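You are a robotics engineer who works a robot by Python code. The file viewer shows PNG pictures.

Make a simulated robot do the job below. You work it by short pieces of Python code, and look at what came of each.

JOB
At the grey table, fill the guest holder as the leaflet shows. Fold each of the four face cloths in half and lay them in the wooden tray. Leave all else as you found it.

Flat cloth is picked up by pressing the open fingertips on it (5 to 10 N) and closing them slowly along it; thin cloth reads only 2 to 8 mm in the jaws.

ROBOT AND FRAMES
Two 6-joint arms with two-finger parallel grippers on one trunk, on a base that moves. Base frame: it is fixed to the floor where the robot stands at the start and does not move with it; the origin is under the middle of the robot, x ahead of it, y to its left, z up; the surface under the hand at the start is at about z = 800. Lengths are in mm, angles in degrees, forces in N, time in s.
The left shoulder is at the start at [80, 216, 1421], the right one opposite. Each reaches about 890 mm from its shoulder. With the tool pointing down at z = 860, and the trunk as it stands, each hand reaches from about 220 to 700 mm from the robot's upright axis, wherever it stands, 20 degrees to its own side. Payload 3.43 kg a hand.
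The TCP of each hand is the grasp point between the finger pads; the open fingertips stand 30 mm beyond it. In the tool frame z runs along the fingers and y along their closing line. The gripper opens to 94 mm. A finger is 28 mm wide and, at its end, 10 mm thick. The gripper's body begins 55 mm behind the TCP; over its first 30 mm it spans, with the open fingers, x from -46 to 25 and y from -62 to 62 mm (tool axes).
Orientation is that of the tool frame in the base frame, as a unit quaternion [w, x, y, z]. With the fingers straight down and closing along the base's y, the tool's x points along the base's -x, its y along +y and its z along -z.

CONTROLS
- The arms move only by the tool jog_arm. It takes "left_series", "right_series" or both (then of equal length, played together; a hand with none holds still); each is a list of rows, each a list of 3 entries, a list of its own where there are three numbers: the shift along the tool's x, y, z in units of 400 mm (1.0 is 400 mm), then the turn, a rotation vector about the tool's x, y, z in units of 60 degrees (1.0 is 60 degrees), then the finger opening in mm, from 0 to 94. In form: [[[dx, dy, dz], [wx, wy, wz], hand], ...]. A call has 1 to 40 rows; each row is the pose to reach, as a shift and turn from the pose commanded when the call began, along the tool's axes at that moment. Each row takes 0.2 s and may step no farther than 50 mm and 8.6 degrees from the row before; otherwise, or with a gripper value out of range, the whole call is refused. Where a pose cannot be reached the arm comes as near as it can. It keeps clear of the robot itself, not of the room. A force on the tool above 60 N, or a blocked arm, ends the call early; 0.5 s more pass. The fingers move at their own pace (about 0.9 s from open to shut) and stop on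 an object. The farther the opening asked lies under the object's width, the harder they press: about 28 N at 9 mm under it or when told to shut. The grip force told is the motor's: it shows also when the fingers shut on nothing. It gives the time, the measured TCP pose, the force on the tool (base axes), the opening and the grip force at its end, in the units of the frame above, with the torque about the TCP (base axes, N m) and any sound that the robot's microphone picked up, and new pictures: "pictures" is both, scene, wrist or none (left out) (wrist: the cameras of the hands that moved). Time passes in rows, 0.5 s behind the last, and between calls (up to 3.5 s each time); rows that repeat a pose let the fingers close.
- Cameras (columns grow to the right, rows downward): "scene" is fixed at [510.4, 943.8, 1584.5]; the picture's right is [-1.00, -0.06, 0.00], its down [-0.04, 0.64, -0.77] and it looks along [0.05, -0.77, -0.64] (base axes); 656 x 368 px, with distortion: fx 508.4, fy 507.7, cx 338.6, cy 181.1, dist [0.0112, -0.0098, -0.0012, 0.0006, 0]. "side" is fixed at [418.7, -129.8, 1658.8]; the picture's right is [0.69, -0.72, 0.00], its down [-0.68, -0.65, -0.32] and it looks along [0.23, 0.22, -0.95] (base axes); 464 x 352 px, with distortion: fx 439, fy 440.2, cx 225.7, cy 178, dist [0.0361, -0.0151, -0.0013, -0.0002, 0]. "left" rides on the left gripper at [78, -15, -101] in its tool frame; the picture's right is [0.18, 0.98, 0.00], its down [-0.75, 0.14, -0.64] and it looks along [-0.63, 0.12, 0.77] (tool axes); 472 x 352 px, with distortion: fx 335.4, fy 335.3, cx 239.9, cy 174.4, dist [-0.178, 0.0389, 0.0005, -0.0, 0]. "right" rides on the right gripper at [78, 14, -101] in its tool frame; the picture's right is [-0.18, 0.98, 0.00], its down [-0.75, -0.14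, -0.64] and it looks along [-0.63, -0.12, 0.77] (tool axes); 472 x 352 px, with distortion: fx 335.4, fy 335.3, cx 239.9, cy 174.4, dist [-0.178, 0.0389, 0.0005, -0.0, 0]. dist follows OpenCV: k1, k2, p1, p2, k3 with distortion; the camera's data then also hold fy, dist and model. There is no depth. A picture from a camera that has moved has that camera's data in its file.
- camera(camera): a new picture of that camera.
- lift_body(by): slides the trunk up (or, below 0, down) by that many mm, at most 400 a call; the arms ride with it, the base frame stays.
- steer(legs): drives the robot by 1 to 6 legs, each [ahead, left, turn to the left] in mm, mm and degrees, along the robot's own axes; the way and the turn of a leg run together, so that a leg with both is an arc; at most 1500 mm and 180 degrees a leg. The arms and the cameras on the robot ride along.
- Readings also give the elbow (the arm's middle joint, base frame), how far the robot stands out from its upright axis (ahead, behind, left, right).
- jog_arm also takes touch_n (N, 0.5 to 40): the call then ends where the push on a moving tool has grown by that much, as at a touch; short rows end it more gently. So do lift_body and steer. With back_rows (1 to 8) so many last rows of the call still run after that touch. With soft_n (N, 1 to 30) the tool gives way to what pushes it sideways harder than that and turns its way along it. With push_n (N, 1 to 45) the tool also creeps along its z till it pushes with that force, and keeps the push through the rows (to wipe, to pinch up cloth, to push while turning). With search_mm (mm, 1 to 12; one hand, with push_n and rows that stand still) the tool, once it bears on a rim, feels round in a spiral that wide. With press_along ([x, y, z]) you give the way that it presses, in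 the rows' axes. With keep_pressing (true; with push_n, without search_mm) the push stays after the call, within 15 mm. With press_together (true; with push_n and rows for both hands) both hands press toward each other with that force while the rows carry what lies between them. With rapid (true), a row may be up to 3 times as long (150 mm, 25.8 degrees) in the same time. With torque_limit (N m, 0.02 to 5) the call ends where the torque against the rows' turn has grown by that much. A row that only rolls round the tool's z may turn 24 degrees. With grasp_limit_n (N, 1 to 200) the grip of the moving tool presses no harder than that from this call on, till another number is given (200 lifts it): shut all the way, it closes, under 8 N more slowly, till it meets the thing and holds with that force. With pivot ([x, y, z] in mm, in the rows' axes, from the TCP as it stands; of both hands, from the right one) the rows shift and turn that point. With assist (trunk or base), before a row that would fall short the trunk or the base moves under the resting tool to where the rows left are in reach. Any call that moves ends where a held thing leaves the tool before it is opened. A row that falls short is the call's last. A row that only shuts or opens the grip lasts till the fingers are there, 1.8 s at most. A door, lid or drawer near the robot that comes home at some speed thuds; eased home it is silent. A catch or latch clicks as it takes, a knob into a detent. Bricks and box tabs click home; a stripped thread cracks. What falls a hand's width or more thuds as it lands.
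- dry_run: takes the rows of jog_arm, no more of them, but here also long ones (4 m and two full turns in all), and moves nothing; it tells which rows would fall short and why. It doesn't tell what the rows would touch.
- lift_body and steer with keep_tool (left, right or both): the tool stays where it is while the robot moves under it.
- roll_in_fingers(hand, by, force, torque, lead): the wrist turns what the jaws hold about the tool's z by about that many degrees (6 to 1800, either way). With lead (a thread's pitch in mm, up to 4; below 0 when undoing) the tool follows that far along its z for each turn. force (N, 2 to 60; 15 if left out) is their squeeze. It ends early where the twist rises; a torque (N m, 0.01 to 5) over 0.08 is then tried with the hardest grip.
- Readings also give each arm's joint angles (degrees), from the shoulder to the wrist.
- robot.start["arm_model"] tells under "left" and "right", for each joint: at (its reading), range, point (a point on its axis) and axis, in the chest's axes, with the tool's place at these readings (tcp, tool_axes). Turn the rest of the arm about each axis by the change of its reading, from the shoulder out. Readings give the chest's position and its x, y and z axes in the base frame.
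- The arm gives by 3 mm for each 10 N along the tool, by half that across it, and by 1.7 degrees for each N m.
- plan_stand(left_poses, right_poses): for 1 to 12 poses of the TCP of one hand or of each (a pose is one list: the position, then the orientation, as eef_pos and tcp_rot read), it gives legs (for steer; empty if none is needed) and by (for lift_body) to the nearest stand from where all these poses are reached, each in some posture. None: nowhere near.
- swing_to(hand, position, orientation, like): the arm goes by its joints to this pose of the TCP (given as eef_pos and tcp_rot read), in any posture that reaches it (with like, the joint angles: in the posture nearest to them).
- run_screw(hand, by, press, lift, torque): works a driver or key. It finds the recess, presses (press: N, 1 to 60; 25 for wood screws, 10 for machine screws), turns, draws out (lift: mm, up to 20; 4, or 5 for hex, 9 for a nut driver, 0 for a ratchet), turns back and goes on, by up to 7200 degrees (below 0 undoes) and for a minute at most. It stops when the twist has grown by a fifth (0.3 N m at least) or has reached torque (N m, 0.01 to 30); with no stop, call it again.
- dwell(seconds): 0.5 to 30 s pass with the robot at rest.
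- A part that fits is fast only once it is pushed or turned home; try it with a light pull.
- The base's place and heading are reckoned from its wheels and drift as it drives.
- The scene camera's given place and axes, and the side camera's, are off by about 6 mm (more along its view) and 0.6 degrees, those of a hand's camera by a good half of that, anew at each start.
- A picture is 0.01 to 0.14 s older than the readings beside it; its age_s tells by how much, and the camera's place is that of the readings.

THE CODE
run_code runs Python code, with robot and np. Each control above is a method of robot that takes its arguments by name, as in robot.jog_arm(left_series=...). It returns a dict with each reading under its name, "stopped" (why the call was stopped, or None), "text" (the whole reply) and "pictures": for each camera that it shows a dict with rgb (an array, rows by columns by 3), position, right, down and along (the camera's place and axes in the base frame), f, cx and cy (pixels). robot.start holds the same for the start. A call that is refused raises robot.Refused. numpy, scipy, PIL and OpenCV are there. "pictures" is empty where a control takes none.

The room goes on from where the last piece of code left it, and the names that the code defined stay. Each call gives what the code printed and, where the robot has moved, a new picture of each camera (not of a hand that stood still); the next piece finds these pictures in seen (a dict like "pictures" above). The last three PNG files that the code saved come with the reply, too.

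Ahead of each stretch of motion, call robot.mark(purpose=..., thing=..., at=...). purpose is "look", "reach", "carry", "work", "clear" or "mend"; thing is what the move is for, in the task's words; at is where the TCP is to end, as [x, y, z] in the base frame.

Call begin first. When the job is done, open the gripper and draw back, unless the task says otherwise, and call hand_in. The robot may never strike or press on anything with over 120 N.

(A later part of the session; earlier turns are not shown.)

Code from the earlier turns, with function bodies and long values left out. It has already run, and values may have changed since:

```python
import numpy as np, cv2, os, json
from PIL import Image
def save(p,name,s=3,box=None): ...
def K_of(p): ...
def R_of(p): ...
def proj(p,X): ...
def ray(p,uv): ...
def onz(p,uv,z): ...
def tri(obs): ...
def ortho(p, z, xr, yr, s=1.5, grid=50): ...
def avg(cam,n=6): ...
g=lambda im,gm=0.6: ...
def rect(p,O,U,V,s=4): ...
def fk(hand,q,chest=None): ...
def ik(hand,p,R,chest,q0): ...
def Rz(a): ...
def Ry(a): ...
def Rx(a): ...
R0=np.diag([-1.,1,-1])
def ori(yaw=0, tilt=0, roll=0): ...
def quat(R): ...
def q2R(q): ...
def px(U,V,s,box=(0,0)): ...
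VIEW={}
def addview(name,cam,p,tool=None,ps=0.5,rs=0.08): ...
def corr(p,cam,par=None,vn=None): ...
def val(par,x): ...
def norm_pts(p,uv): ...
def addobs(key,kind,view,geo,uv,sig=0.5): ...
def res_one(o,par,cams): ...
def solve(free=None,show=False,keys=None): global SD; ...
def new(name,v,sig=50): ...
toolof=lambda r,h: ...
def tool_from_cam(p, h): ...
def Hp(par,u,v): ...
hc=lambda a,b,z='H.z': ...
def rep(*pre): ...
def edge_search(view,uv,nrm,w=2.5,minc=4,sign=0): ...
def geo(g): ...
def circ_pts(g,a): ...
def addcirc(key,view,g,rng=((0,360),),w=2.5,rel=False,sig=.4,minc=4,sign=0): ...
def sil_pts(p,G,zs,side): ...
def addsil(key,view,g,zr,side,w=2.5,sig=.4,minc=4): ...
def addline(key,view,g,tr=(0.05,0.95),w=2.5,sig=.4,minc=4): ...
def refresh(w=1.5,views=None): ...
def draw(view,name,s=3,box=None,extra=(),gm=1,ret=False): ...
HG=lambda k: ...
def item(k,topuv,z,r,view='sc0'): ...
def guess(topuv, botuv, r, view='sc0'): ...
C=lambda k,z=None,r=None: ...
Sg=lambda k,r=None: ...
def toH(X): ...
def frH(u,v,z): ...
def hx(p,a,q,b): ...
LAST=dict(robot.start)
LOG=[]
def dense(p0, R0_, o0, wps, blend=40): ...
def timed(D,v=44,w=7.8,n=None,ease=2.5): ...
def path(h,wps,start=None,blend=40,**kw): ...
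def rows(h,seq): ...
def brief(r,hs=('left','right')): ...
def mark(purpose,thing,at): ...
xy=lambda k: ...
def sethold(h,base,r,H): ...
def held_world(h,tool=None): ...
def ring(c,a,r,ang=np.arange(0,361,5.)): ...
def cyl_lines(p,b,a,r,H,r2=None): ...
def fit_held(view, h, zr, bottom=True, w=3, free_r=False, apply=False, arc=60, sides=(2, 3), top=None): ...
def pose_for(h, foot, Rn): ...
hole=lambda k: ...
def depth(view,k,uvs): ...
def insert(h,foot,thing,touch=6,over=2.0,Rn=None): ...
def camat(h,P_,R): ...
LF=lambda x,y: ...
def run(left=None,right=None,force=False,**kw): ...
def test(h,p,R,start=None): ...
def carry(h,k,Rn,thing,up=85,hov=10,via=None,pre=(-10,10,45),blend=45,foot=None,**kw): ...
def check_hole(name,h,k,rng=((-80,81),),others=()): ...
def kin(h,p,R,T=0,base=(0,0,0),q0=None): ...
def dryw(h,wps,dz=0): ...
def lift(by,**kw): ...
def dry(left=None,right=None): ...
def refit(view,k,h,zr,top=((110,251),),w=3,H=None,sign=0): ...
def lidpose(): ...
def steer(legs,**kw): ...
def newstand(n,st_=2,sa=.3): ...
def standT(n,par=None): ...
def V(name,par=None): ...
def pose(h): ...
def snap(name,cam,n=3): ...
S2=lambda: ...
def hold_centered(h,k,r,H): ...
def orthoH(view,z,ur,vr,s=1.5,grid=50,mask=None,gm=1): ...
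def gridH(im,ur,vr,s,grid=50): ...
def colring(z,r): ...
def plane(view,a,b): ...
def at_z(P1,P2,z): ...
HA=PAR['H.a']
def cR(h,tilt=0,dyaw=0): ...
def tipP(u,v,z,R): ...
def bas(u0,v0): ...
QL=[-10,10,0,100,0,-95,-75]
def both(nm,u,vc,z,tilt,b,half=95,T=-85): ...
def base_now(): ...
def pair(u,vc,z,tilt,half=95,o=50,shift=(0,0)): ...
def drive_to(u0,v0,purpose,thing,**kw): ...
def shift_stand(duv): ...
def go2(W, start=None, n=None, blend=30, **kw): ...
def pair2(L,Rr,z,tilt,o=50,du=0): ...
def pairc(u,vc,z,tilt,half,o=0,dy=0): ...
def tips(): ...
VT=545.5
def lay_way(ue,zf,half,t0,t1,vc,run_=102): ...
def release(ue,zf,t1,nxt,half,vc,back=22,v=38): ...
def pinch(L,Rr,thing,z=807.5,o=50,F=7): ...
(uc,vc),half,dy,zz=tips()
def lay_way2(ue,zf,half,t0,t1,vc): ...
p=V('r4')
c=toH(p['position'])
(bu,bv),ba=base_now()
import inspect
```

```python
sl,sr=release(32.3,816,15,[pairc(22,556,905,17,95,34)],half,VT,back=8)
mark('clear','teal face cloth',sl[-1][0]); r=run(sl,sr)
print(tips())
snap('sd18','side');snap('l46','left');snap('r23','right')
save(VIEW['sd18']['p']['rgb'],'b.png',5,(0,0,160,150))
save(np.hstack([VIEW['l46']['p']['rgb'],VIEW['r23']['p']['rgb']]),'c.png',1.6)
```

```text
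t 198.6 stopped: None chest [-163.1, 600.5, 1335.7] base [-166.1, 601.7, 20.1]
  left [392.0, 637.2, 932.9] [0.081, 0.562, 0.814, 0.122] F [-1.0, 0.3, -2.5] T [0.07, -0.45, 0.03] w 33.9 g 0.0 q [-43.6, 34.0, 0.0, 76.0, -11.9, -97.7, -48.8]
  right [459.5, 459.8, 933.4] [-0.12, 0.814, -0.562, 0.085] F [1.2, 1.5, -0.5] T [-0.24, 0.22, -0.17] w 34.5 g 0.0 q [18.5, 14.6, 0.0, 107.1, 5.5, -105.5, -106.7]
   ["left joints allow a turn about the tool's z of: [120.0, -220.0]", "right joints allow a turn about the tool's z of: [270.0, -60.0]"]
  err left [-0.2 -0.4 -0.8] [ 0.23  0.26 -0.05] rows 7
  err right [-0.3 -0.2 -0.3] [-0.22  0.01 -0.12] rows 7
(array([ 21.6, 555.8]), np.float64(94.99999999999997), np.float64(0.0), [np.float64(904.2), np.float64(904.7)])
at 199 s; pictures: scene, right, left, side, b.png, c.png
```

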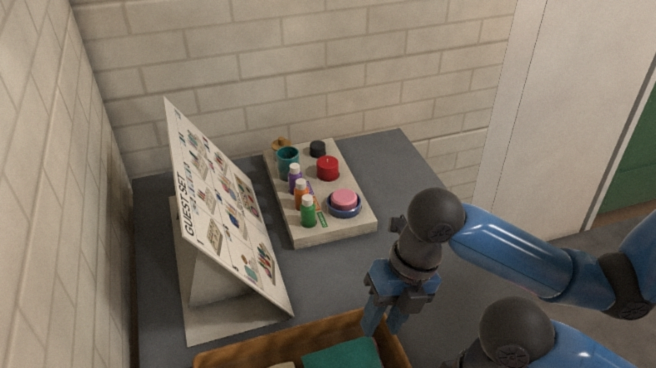

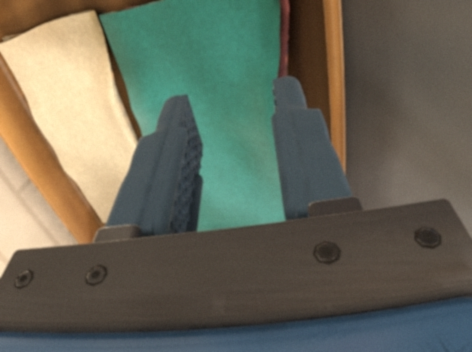

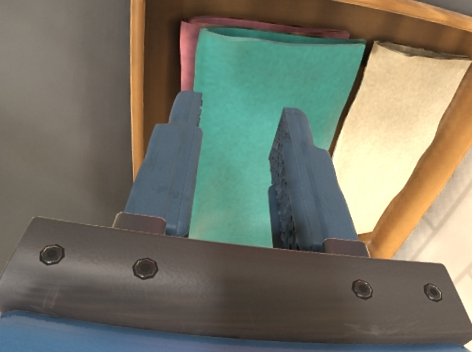

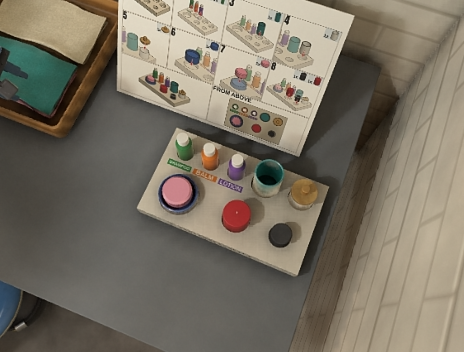

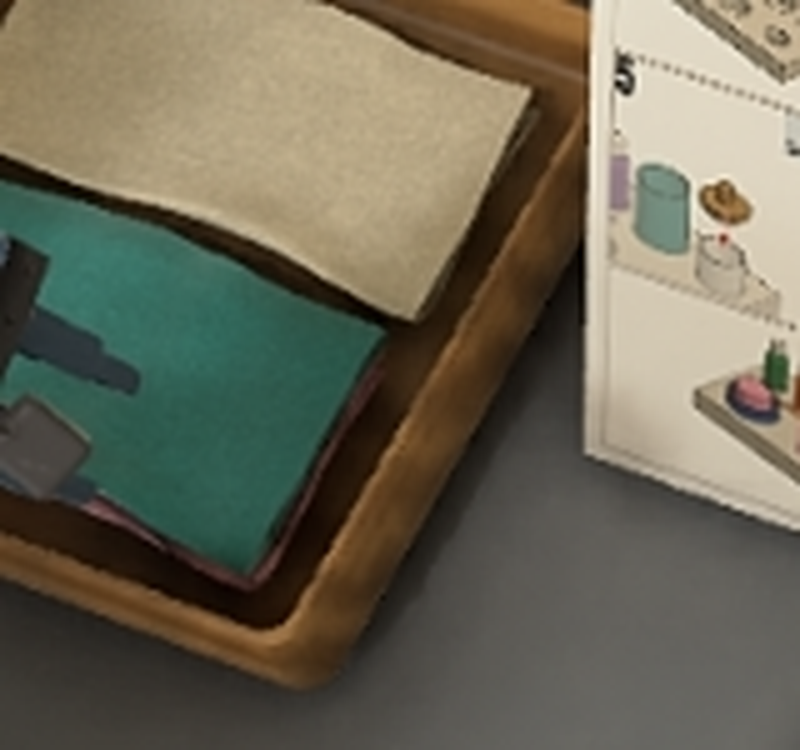

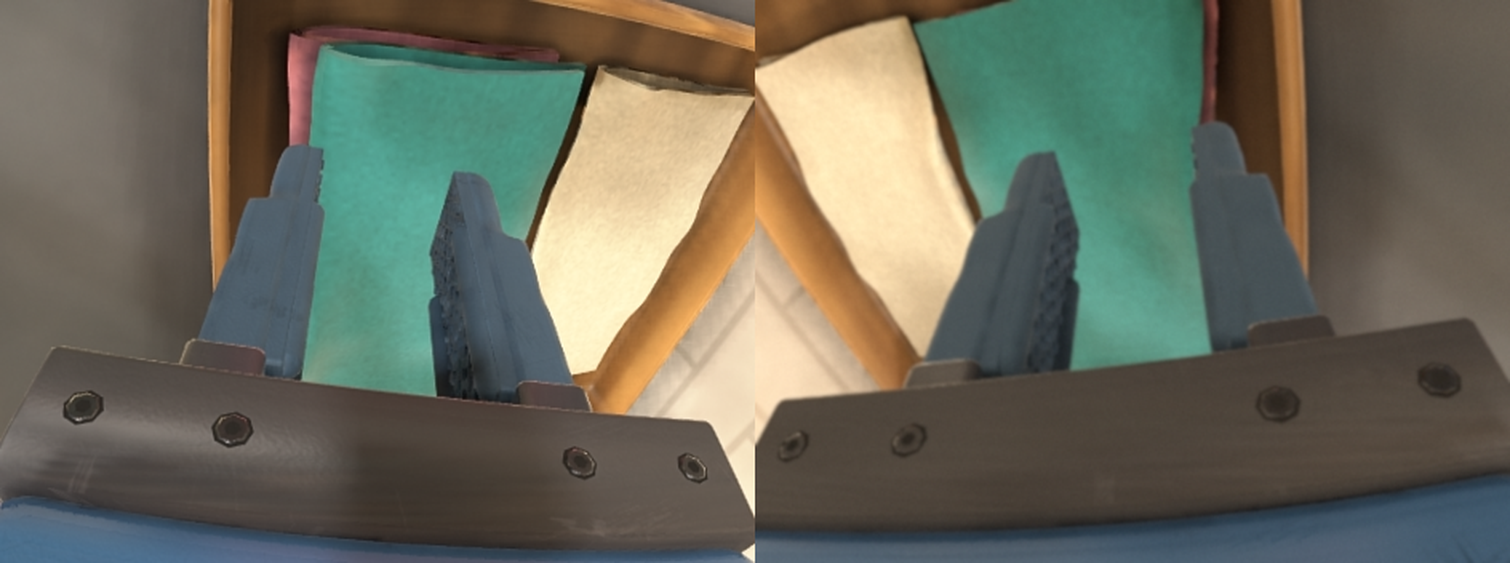

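```python
def cRr(h,tilt,roll,dy=0): return Rz(HA+dy)@Rx(roll)@Ry(-tilt)@Rz(-90 if h=='left' else 90)@R0
RL=cR('left',6,-4); RR=cRr('right',14,28,-4)
Wk=[(tipP(110,965,905,RL),RL,50),(tipP(30,790,925,RR),RR,50)]
(bu,bv),ba=base_now(); B=tuple(frH(bu,bv,0)[:2])+(HA+ba,)
for h,w in zip(('left','right'),Wk): print(h,kin(h,w[0],w[1],-85,B,QL))
sl,sr=go2([Wk],v=42,w=7)
print(len(sl),dry(sl,sr))
# what the right camera would see
p,R=Wk[1][:2]
c=p+R@np.array([78,14,-101]); print('cam',toH(c),c[2])
al=R@np.array([-.63,-.12,.77]); dn=R@np.array([-.75,-.14,-.64]); rt=R@np.array([-.18,.98,0])
for row in (20,100,170,215):
    for col in (30,240,440):
        d=al+dn*(row-174)/335+rt*(col-240)/335
        X=c+d*(801-c[2])/d[2] if d[2]<0 else None
        print(row,col,None if X is None else toH(X),end=' | ')
    print()
```

```text
left ([-6, 31, 0, 82, 0, -108, -87], 0.0, [299, 192, 1046])
right ([-13, 14, 0, 107, 22, -98, -63], 0.0, [202, -187, 994])
10 every row is in reach
cam [-24.  666.5] 997.6211132672332
20 30 [246.  808.4] | 20 240 [ 68.8 848. ] | 20 440 [-69.3 878.8] | 
100 30 [375.5 911.9] | 100 240 [107.2 952.8] | 100 440 [-85.1 982. ] | 
170 30 [ 662.8 1141.7] | 170 240 [ 181.  1153.8] | 170 440 [-112.5 1161.1] | 
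215 30 [1251.  1612.2] | 215 240 [ 295.8 1466.9] | 215 440 [-149.  1399.3] |
at 199 s; pictures: scene, side
```

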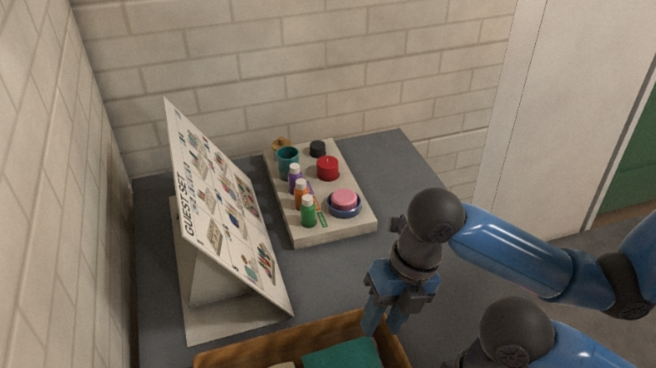

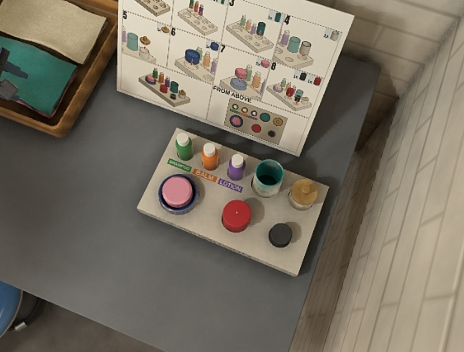

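```python
RR=cRr('right',14,31,-4)
Wk=[(tipP(115,968,905,RL),RL,50),(tipP(30,790,928,RR),RR,50)]
sl,sr=go2([Wk],v=42,w=7)
mark('reach','orange face cloth',Wk[0][0]); r=run(sl,sr)
snap('l47','left');snap('r24','right')
save(g(VIEW['r24']['p']['rgb'],.85),'a.png',2.5)
save(VIEW['l47']['p']['rgb'],'b.png',2)
```

```text
t 201.1 stopped: None chest [-163.1, 600.5, 1335.7] base [-166.1, 601.7, 20.1]
  left [371.7, 970.0, 934.6] [0.035, 0.595, 0.802, 0.043] F [-0.6, -2.5, 1.0] T [0.35, -0.17, 0.02] w 49.9 g 0.0 q [-5.6, 32.0, 0.0, 81.1, 0.1, -106.8, -87.8]
  right [355.3, 757.6, 954.0] [-0.255, 0.749, -0.595, -0.143] F [2.0, 1.9, 0.6] T [-0.21, 0.13, 0.07] w 49.1 g 0.1 q [-11.6, 13.7, 0.0, 107.3, 25.1, -96.4, -62.8]
   ["left joints allow a turn about the tool's z of: [80.0, -260.0]", "right joints allow a turn about the tool's z of: [230.0, -110.0]"]
  err left [ 0.3  0.9 -0.2] [-0.17 -0.42 -0.01] rows 10
  err right [-0.4  0.6  1. ] [ 0.23 -0.22  0.07] rows 10
at 201 s; pictures: scene, right, left, side, a.png, b.png
```

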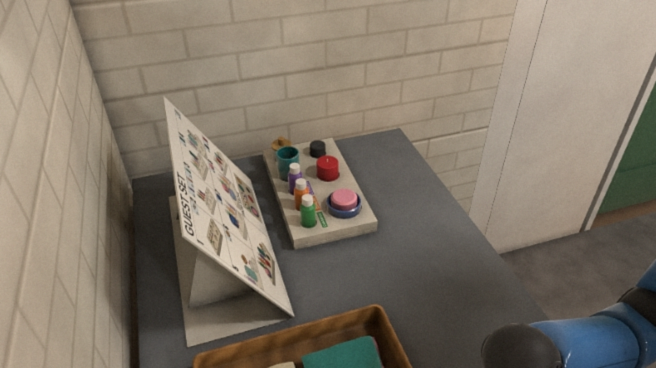

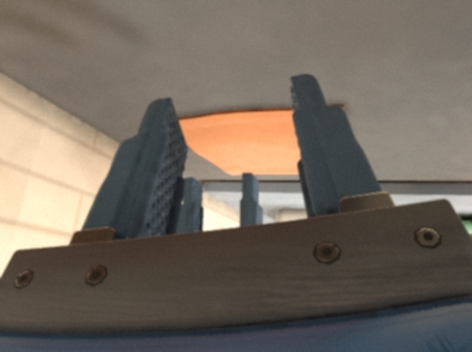

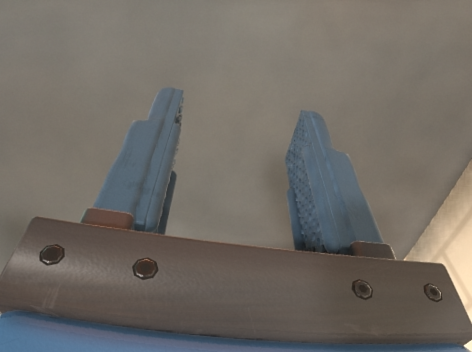

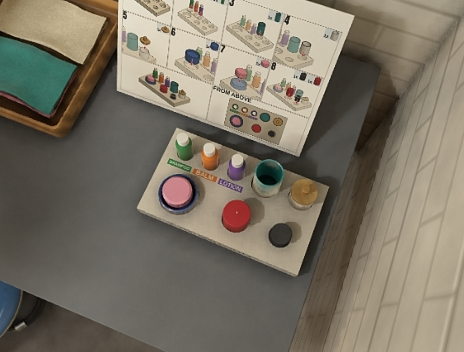

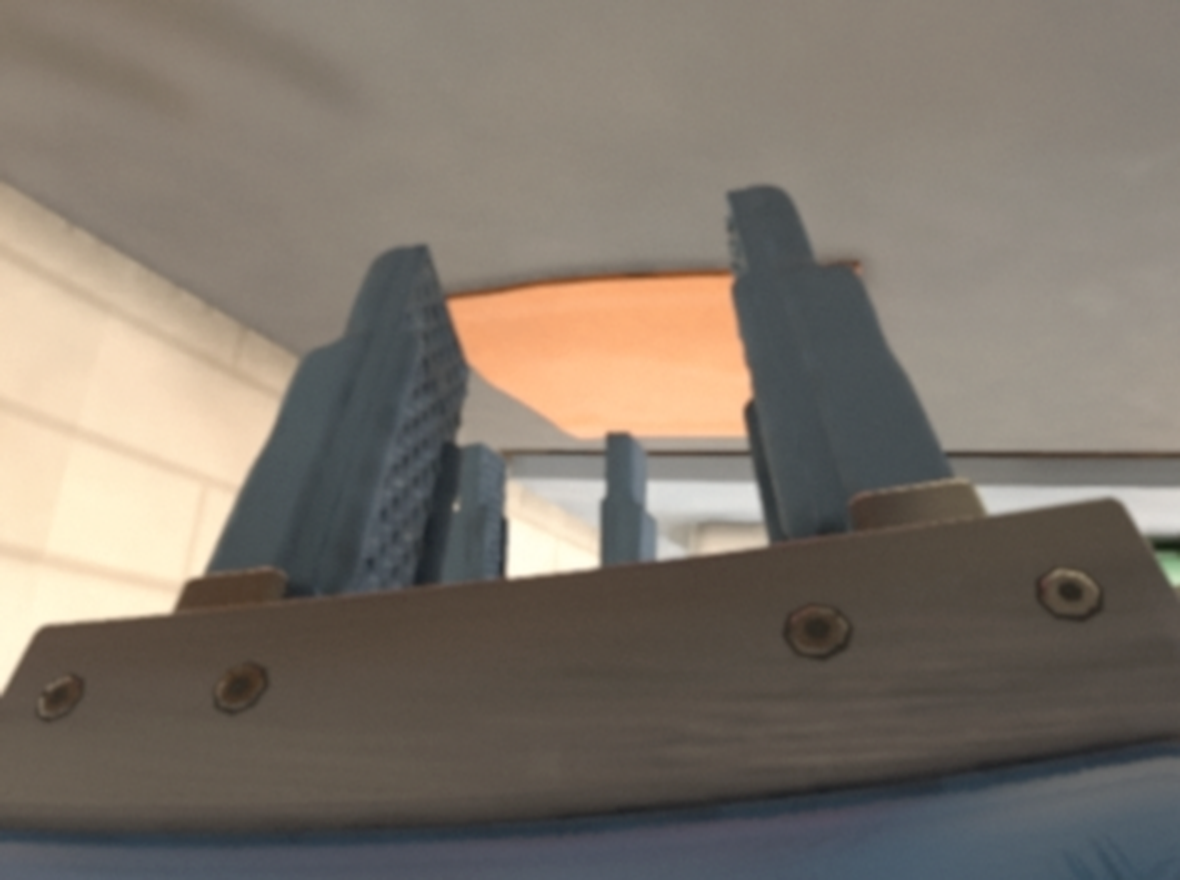

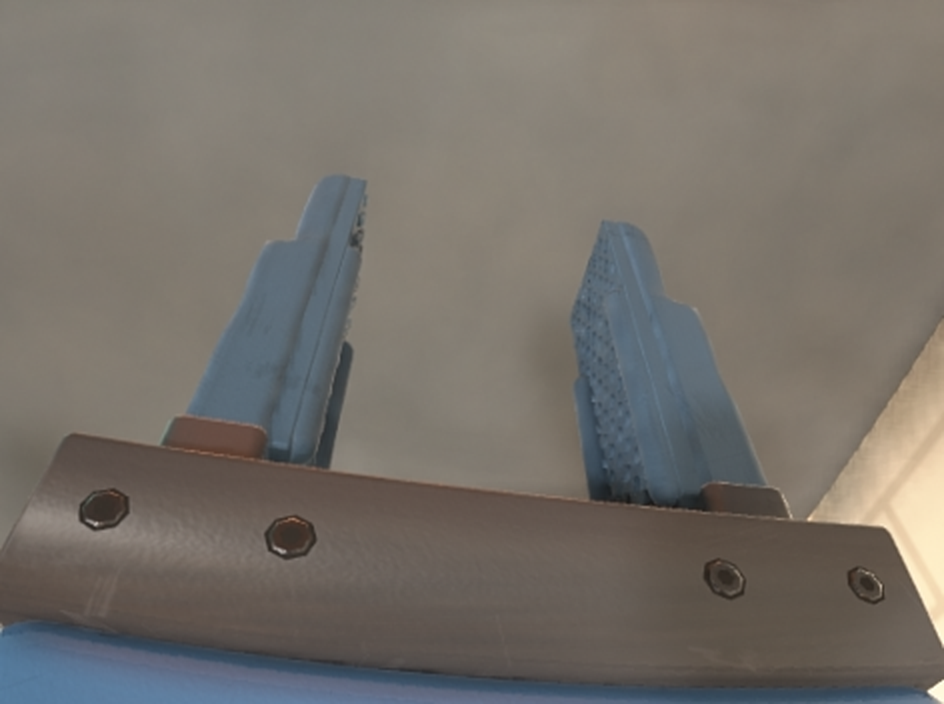

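```python
p=V('r24')
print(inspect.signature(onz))
im=np.rot90(g(VIEW['r24']['p']['rgb'],1.2),2).copy()
save(im,'a.png',4,(0,100,330,260))
for nm,q in [('table end',(230,181)),('table end',(290,181)),('table end',(400,182)),('table end',(470,182)),('cloth far-left corner',(229,175)),('cloth near right',(345,105)),('cloth right',(180,119))]:
    X=onz(p,q,802); print(nm,q,toH(X))
for q in [(230,191),(290,191),(400,193),(470,194),(465,216),(280,209),(205,191)]:
    print(q,[ (z,toH(onz(p,q,z)).round()) for z in (0,700,800,900)])
Image.fromarray(orthoH('r24',803,(-200,450),(880,1500),1.4,50)).save('b.png')
```

```text
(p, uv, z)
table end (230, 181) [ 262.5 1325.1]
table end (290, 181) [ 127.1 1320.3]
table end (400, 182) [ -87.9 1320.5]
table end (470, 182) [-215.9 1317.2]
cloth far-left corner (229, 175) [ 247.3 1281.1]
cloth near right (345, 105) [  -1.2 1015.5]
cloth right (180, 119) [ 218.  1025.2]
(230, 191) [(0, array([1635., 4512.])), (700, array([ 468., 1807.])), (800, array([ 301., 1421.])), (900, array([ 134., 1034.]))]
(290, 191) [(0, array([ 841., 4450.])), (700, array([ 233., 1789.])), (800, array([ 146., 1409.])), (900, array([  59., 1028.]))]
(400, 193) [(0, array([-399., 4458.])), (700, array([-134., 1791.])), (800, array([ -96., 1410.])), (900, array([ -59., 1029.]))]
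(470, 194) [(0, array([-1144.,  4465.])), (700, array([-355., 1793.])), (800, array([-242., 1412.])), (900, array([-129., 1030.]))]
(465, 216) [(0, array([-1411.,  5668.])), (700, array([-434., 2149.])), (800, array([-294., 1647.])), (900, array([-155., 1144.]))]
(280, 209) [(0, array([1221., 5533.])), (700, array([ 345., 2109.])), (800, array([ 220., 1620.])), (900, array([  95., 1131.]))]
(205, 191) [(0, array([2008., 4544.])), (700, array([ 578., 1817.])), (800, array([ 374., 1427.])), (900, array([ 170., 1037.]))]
at 201 s; pictures: a.png, b.png
```

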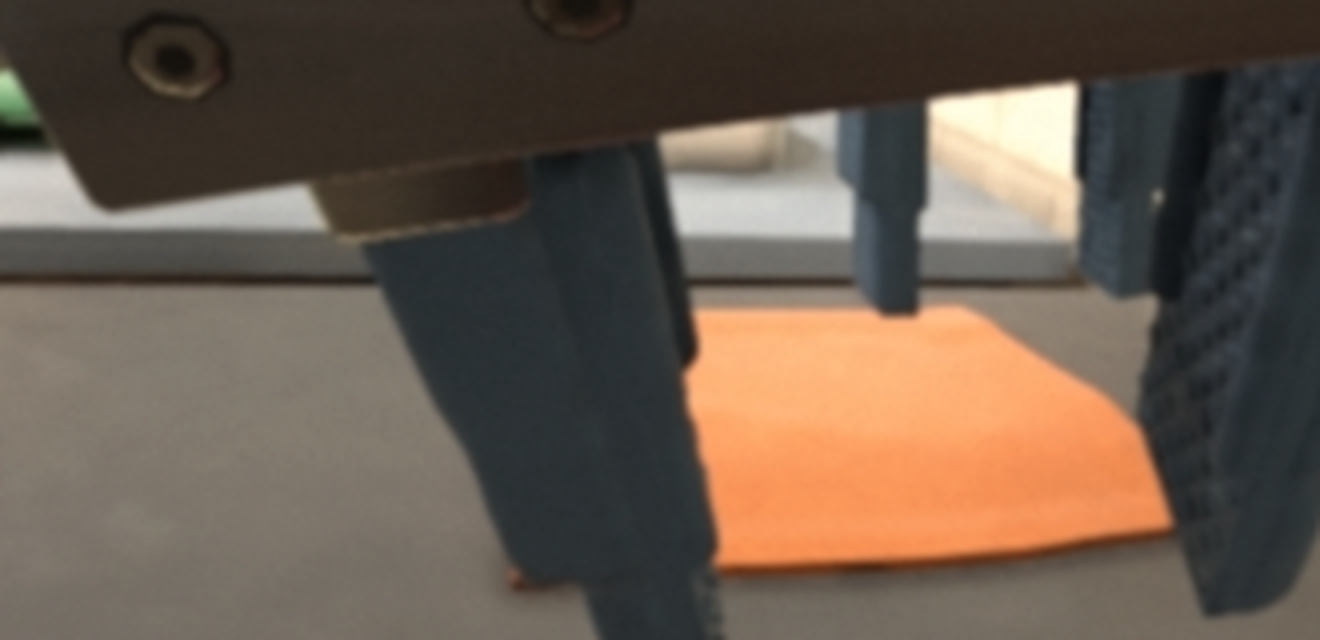

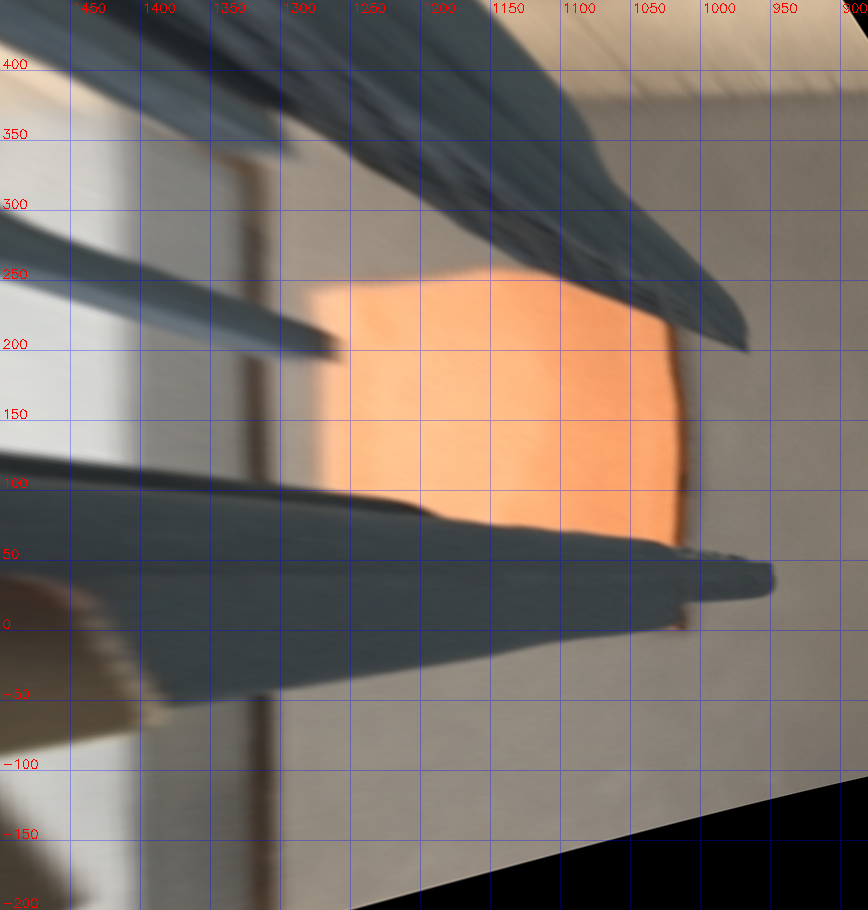

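```python
print([k for k in VIEW if k[:2] in('sc','sd') or k in('scene','side')])
ks=[k for k in VIEW if VIEW[k].get('cam')=='scene']
print(ks)
ims=[g(VIEW[k]['p']['rgb'],.7) for k in ks[:4]]
while len(ims)<4: ims.append(ims[-1])
save(np.vstack([np.hstack(ims[:2]),np.hstack(ims[2:4])]),'a.png',1.2)
for u0,v0,th in [(-520,965,8),(-520,980,7),(-520,980,4),(-522,985,0)]:
    B=tuple(frH(u0,v0,0)[:2])+(HA+th,)
    print(u0,v0,th)
    both(' pinch',123,1143,803,0,B); both(' hover',123,1143,895,0,B); both(' high',123,1143,978,22,B)
```

```text
['sc0', 'sd0', 'sc1', 'sd1', 'sc3', 'sd3', 'sd2', 'sc2', 'sd4', 'sc4', 'sd5', 'sc5', 'sc6', 'sd6', 'sd7', 'sc7', 'sc8', 'sd8', 'sd9', 'sd10', 'sc10', 'sd11', 'sd12', 'sd13', 'sd14', 'sd15', 'sd16', 'sc11', 'sd17', 'sd18']
['sc0', 'sc1', 'sc3', 'sc2', 'sc4', 'sc5', 'sc6', 'sc7', 'sc8', 'sc10', 'sc11']
-520 965 8
 pinch ([-3, 45, 0, 39, 0, -84, -95], 0.0, [363, 199, 1108]) ([-20, 49, 0, 31, 0, -80, -62], 0.0, [360, -113, 1127])
 hover ([-3, 44, 0, 58, 0, -102, -95], 0.0, [357, 199, 1100]) ([-20, 46, 0, 54, 0, -100, -62], 0.0, [349, -117, 1111])
 high ([-3, 32, 0, 92, 2, -102, -95], 0.0, [304, 206, 1049]) ([-25, 35, 0, 86, -12, -102, -62], 0.0, [297, -116, 1061])
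-520 980 7
 pinch ([-4, 44, 0, 42, 0, -85, -93], 0.0, [357, 198, 1100]) ([-20, 48, 0, 34, 0, -82, -63], 0.0, [356, -116, 1121])
 hover ([-4, 43, 0, 60, 0, -103, -93], 0.0, [353, 198, 1095]) ([-20, 45, 0, 55, 0, -101, -63], 0.0, [347, -119, 1107])
 high ([-3, 31, 0, 93, 2, -103, -93], 0.0, [300, 204, 1046]) ([-24, 35, 0, 87, -11, -103, -63], 0.0, [296, -119, 1059])
-520 980 4
 pinch ([0, 40, 0, 48, 0, -88, -94], 0.0, [343, 214, 1084]) ([-23, 56, 0, 18, 0, -74, -63], 0.0, [374, -92, 1161])
 hover ([0, 40, 0, 64, 0, -105, -94], 0.0, [343, 214, 1084]) ([-23, 48, 0, 50, 0, -98, -63], 0.0, [352, -101, 1122])
 high ([0, 30, 0, 96, 2, -104, -94], 0.0, [292, 217, 1040]) ([-27, 36, 0, 84, -11, -101, -63], 0.0, [298, -104, 1067])
-522 985 0
 pinch ([4, 37, 0, 54, 0, -91, -94], 0.0, [328, 232, 1070]) ([-26, 59, 0, 12, 0, -69, -64], 9.7, [375, -70, 1179])
 hover ([4, 38, 0, 69, 0, -107, -94], 0.0, [331, 232, 1073]) ([-26, 53, 0, 41, 0, -94, -64], 0.0, [359, -78, 1146])
 high ([4, 28, 0, 99, 2, -105, -94], 0.0, [282, 231, 1034]) ([-30, 39, 0, 80, -11, -99, -63], 0.0, [301, -87, 1077])
at 201 s; pictures: a.png
```

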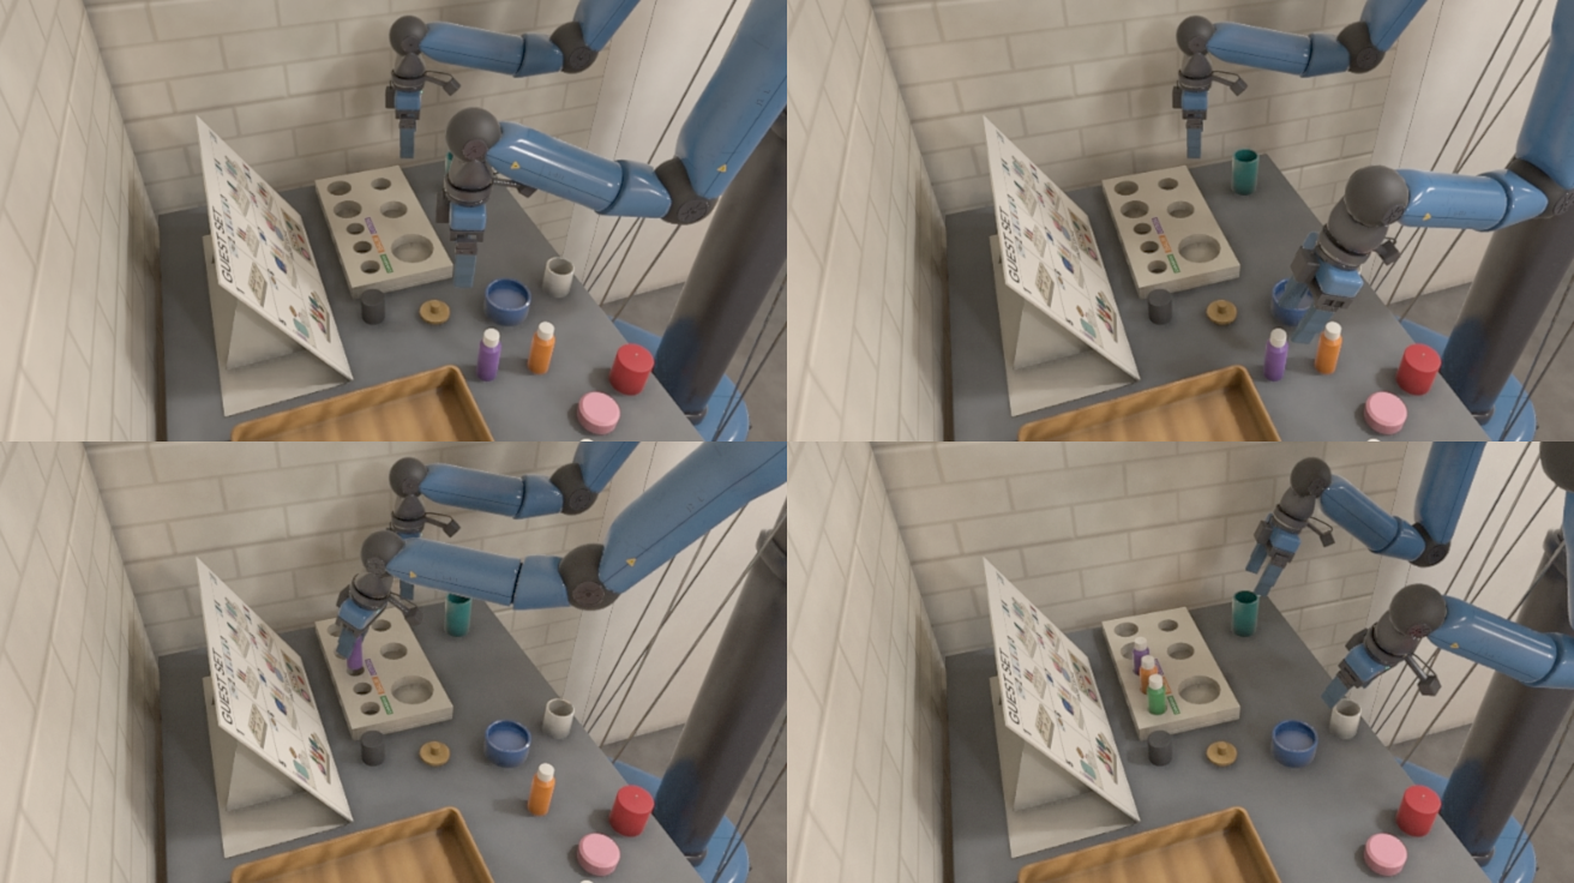

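```python
ks=['sc4','sc5','sc6','sc7','sc8','sc10']
ims=[g(VIEW[k]['p']['rgb'],.7) for k in ks]
save(np.vstack([np.hstack(ims[:2]),np.hstack(ims[2:4]),np.hstack(ims[4:6])]),'a.png',1.1)
ks=['sd0','sd4','sd7','sd8','sd10','sd12']
ims=[g(VIEW[k]['p']['rgb'],.6) for k in ks]
save(np.vstack([np.hstack(ims[:3]),np.hstack(ims[3:6])]),'b.png',1.1)
save(g(VIEW['sc0']['p']['rgb'],.7),'c.png',4,(460,0,656,368))
last=None
for r in LOG:
    b=tuple(r.get('robot x, y, heading',[]))
    if b!=last: print(r['t'],b,r.get('stands out')); last=b
```

```text
1.6 (-2.1, 0.5, -0.2) [600.0, 330.0, 400.0, 300.0]
21.0 (-2.0, 0.5, -0.2) [670.0, 330.0, 300.0, 300.0]
25.4 (-2.1, 0.5, -0.2) [600.0, 330.0, 570.0, 300.0]
33.3 (-2.0, 0.5, -0.2) [660.0, 330.0, 300.0, 300.0]
40.4 (-2.1, 0.5, -0.2) [480.0, 330.0, 300.0, 300.0]
54.5 (-2.2, 0.5, -0.2) [740.0, 330.0, 310.0, 300.0]
59.0 (-2.1, 0.5, -0.2) [490.0, 330.0, 300.0, 300.0]
79.8 (-1.0, 2.3, 20.4) [420.0, 370.0, 360.0, 360.0]
116.0 (-92.9, 406.5, 20.3) [420.0, 340.0, 380.0, 380.0]
117.5 (-92.9, 406.7, 20.3) [400.0, 340.0, 380.0, 380.0]
118.9 (-93.0, 406.7, 20.3) [420.0, 340.0, 380.0, 380.0]
131.9 (-92.9, 406.7, 20.3) [710.0, 340.0, 380.0, 380.0]
135.0 (-93.0, 406.7, 20.3) [700.0, 340.0, 380.0, 380.0]
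137.2 (-166.3, 602.1, 20.1) [700.0, 340.0, 350.0, 320.0]
139.8 (-166.1, 601.7, 20.1) [700.0, 340.0, 350.0, 320.0]
156.6 (-166.1, 601.8, 20.1) [660.0, 340.0, 350.0, 460.0]
161.2 (-166.1, 601.7, 20.1) [580.0, 340.0, 350.0, 460.0]
at 201 s; pictures: a.png, b.png, c.png
```

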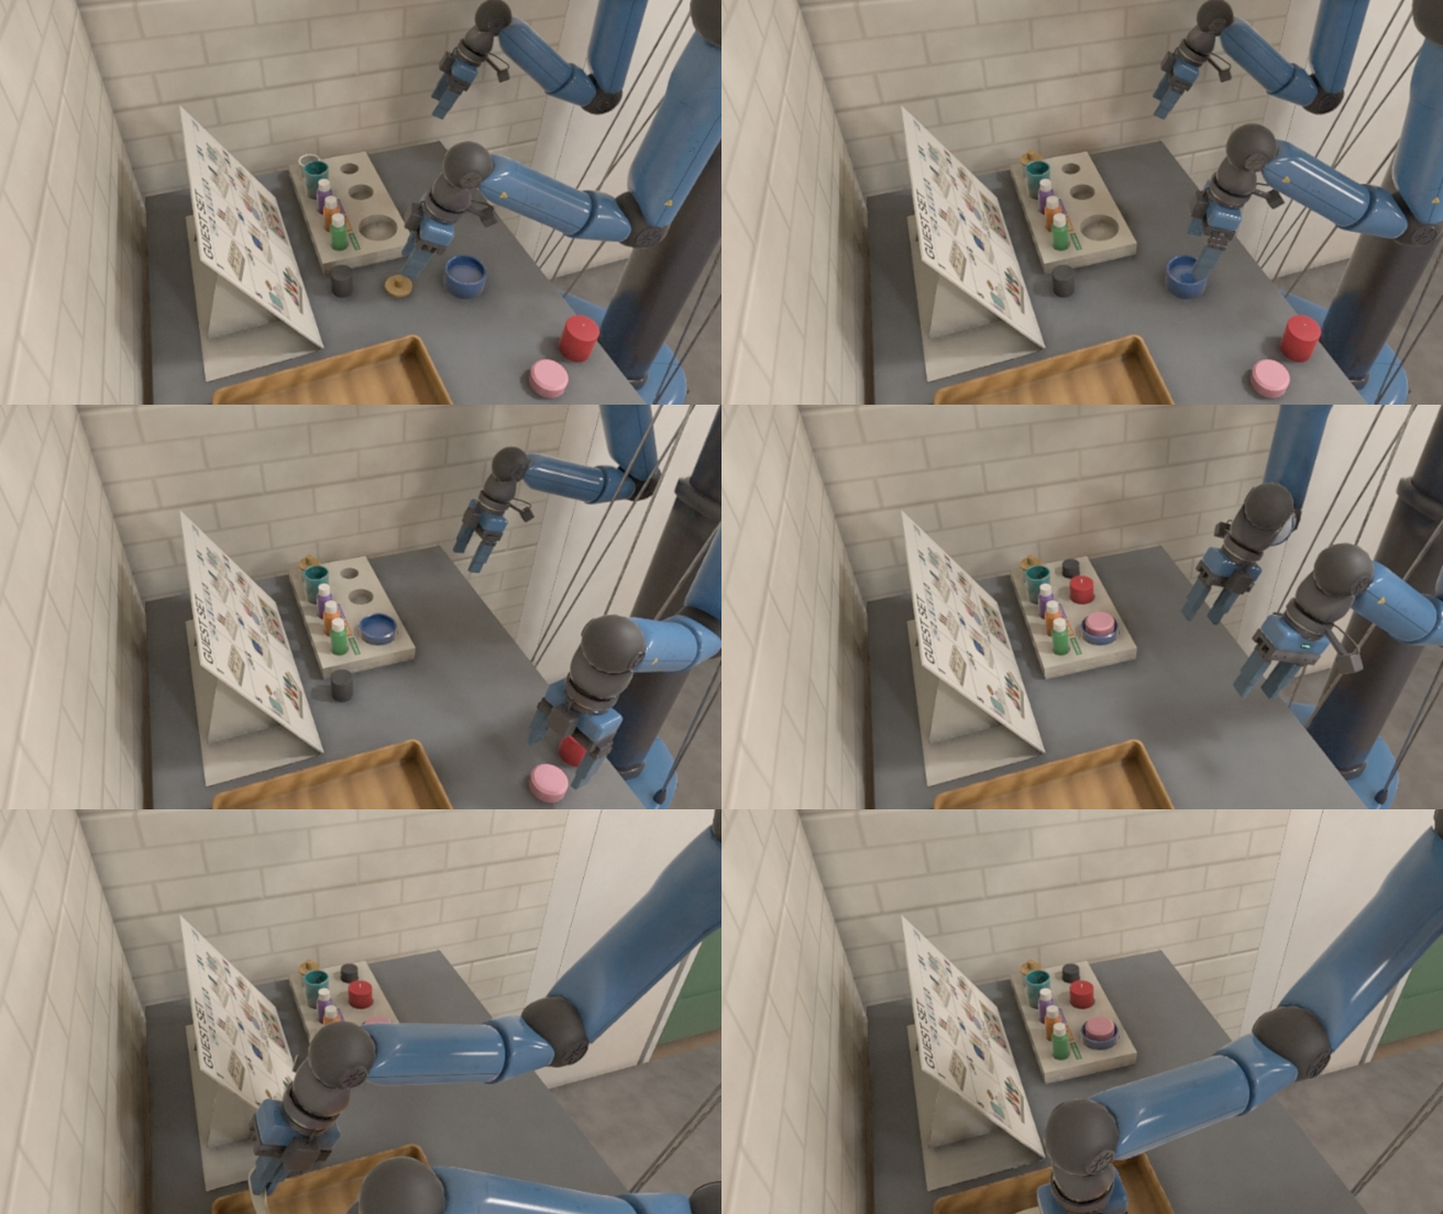

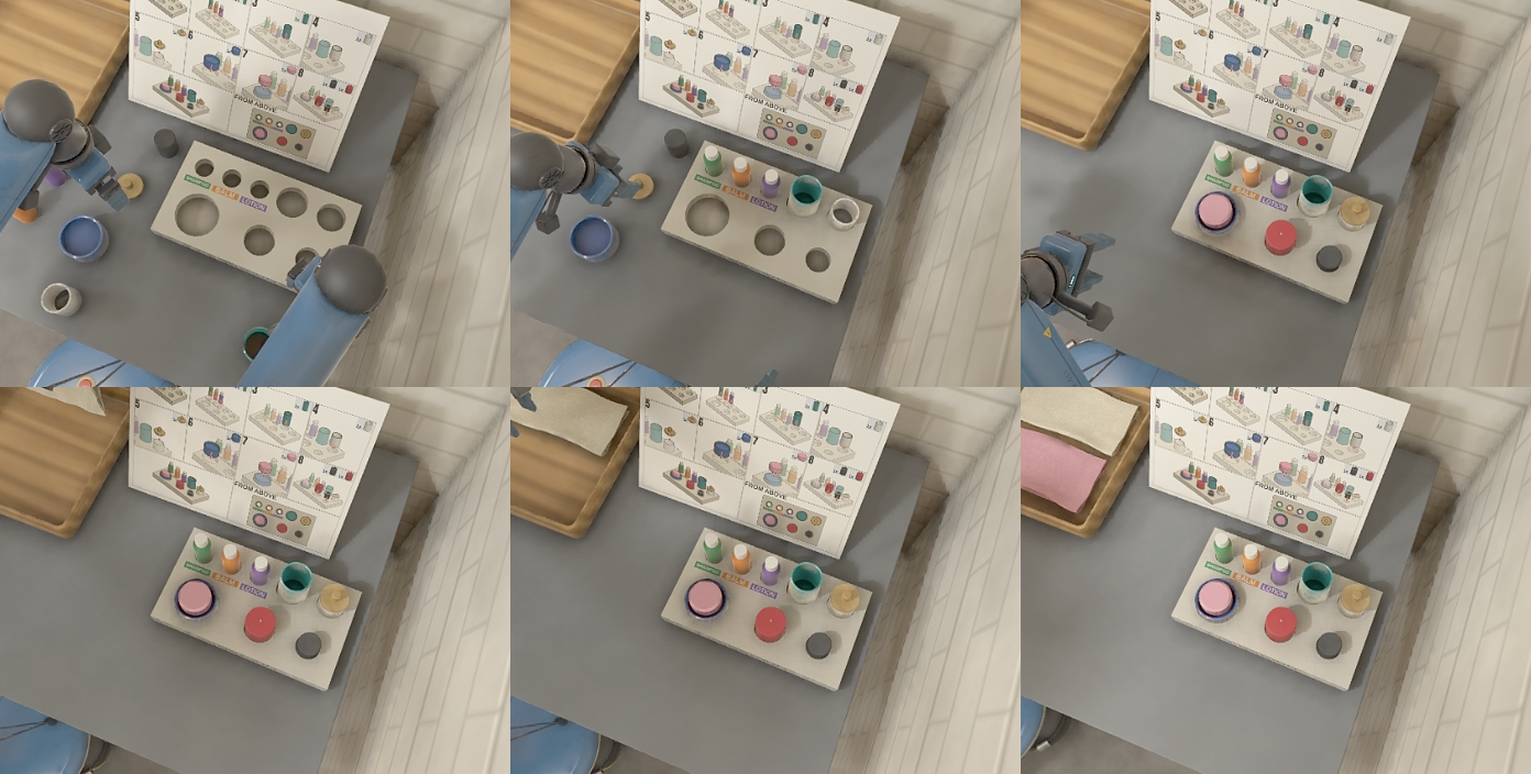

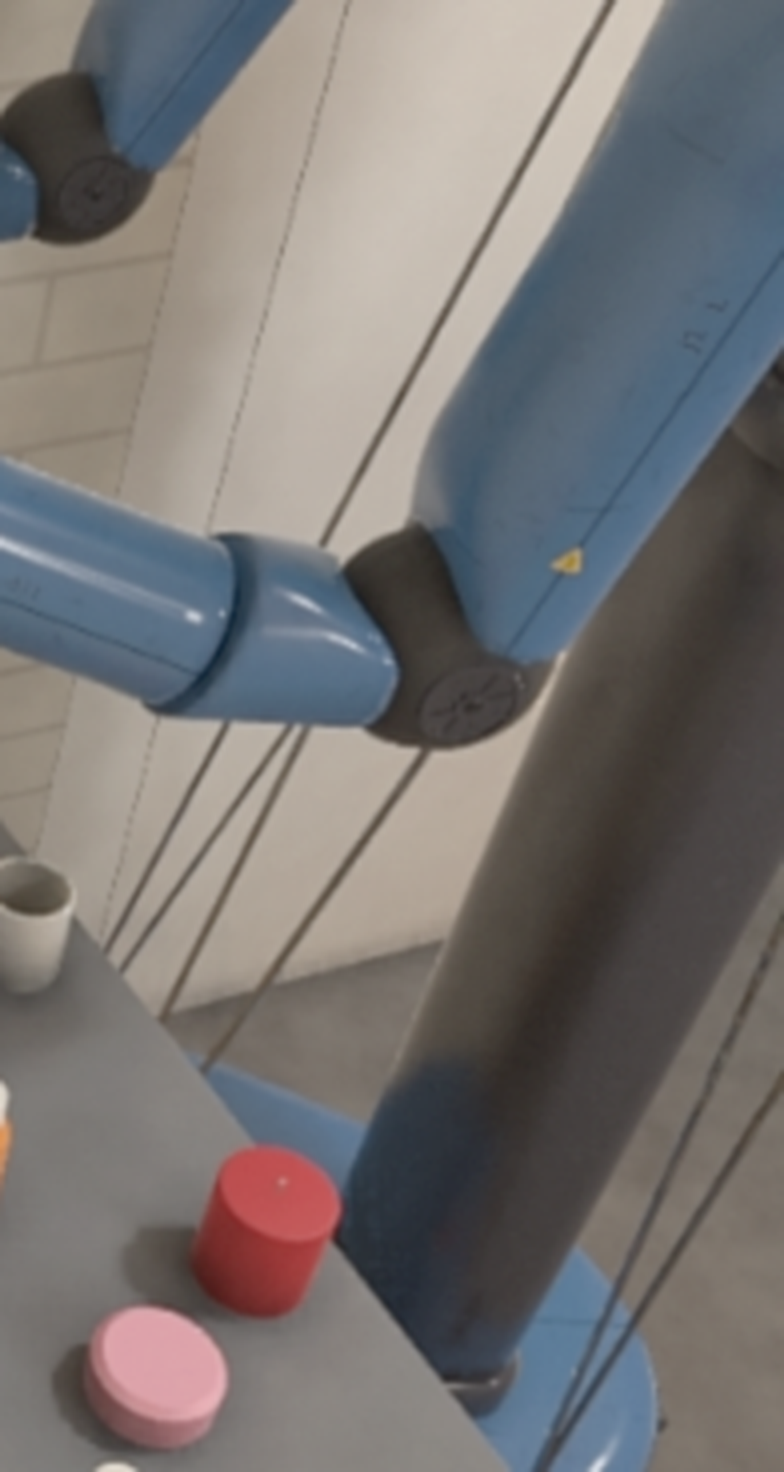

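```python
def crop(k,box,s=3.0):
    im=g(VIEW[k]['p']['rgb'],.7)[box[1]:box[3],box[0]:box[2]]
    im=cv2.resize(im,None,fx=s,fy=s,interpolation=cv2.INTER_CUBIC)
    for x in range(box[0],box[2],20):
        cv2.line(im,(int((x-box[0]+.5)*s),0),(int((x-box[0]+.5)*s),8),(255,0,0),1); cv2.putText(im,str(x),(int((x-box[0])*s)+2,20),0,.35,(255,0,0),1)
    for y in range(box[1],box[3],20):
        cv2.line(im,(0,int((y-box[1]+.5)*s)),(8,int((y-box[1]+.5)*s)),(255,0,0),1); cv2.putText(im,str(y),(10,int((y-box[1])*s)+4),0,.35,(255,0,0),1)
    return im
Image.fromarray(np.hstack([crop(k,(476,0,656,368)) for k in ('sc6','sc7','sc8')])).save('a.png')
```

```text
at 201 s; pictures: a.png
```

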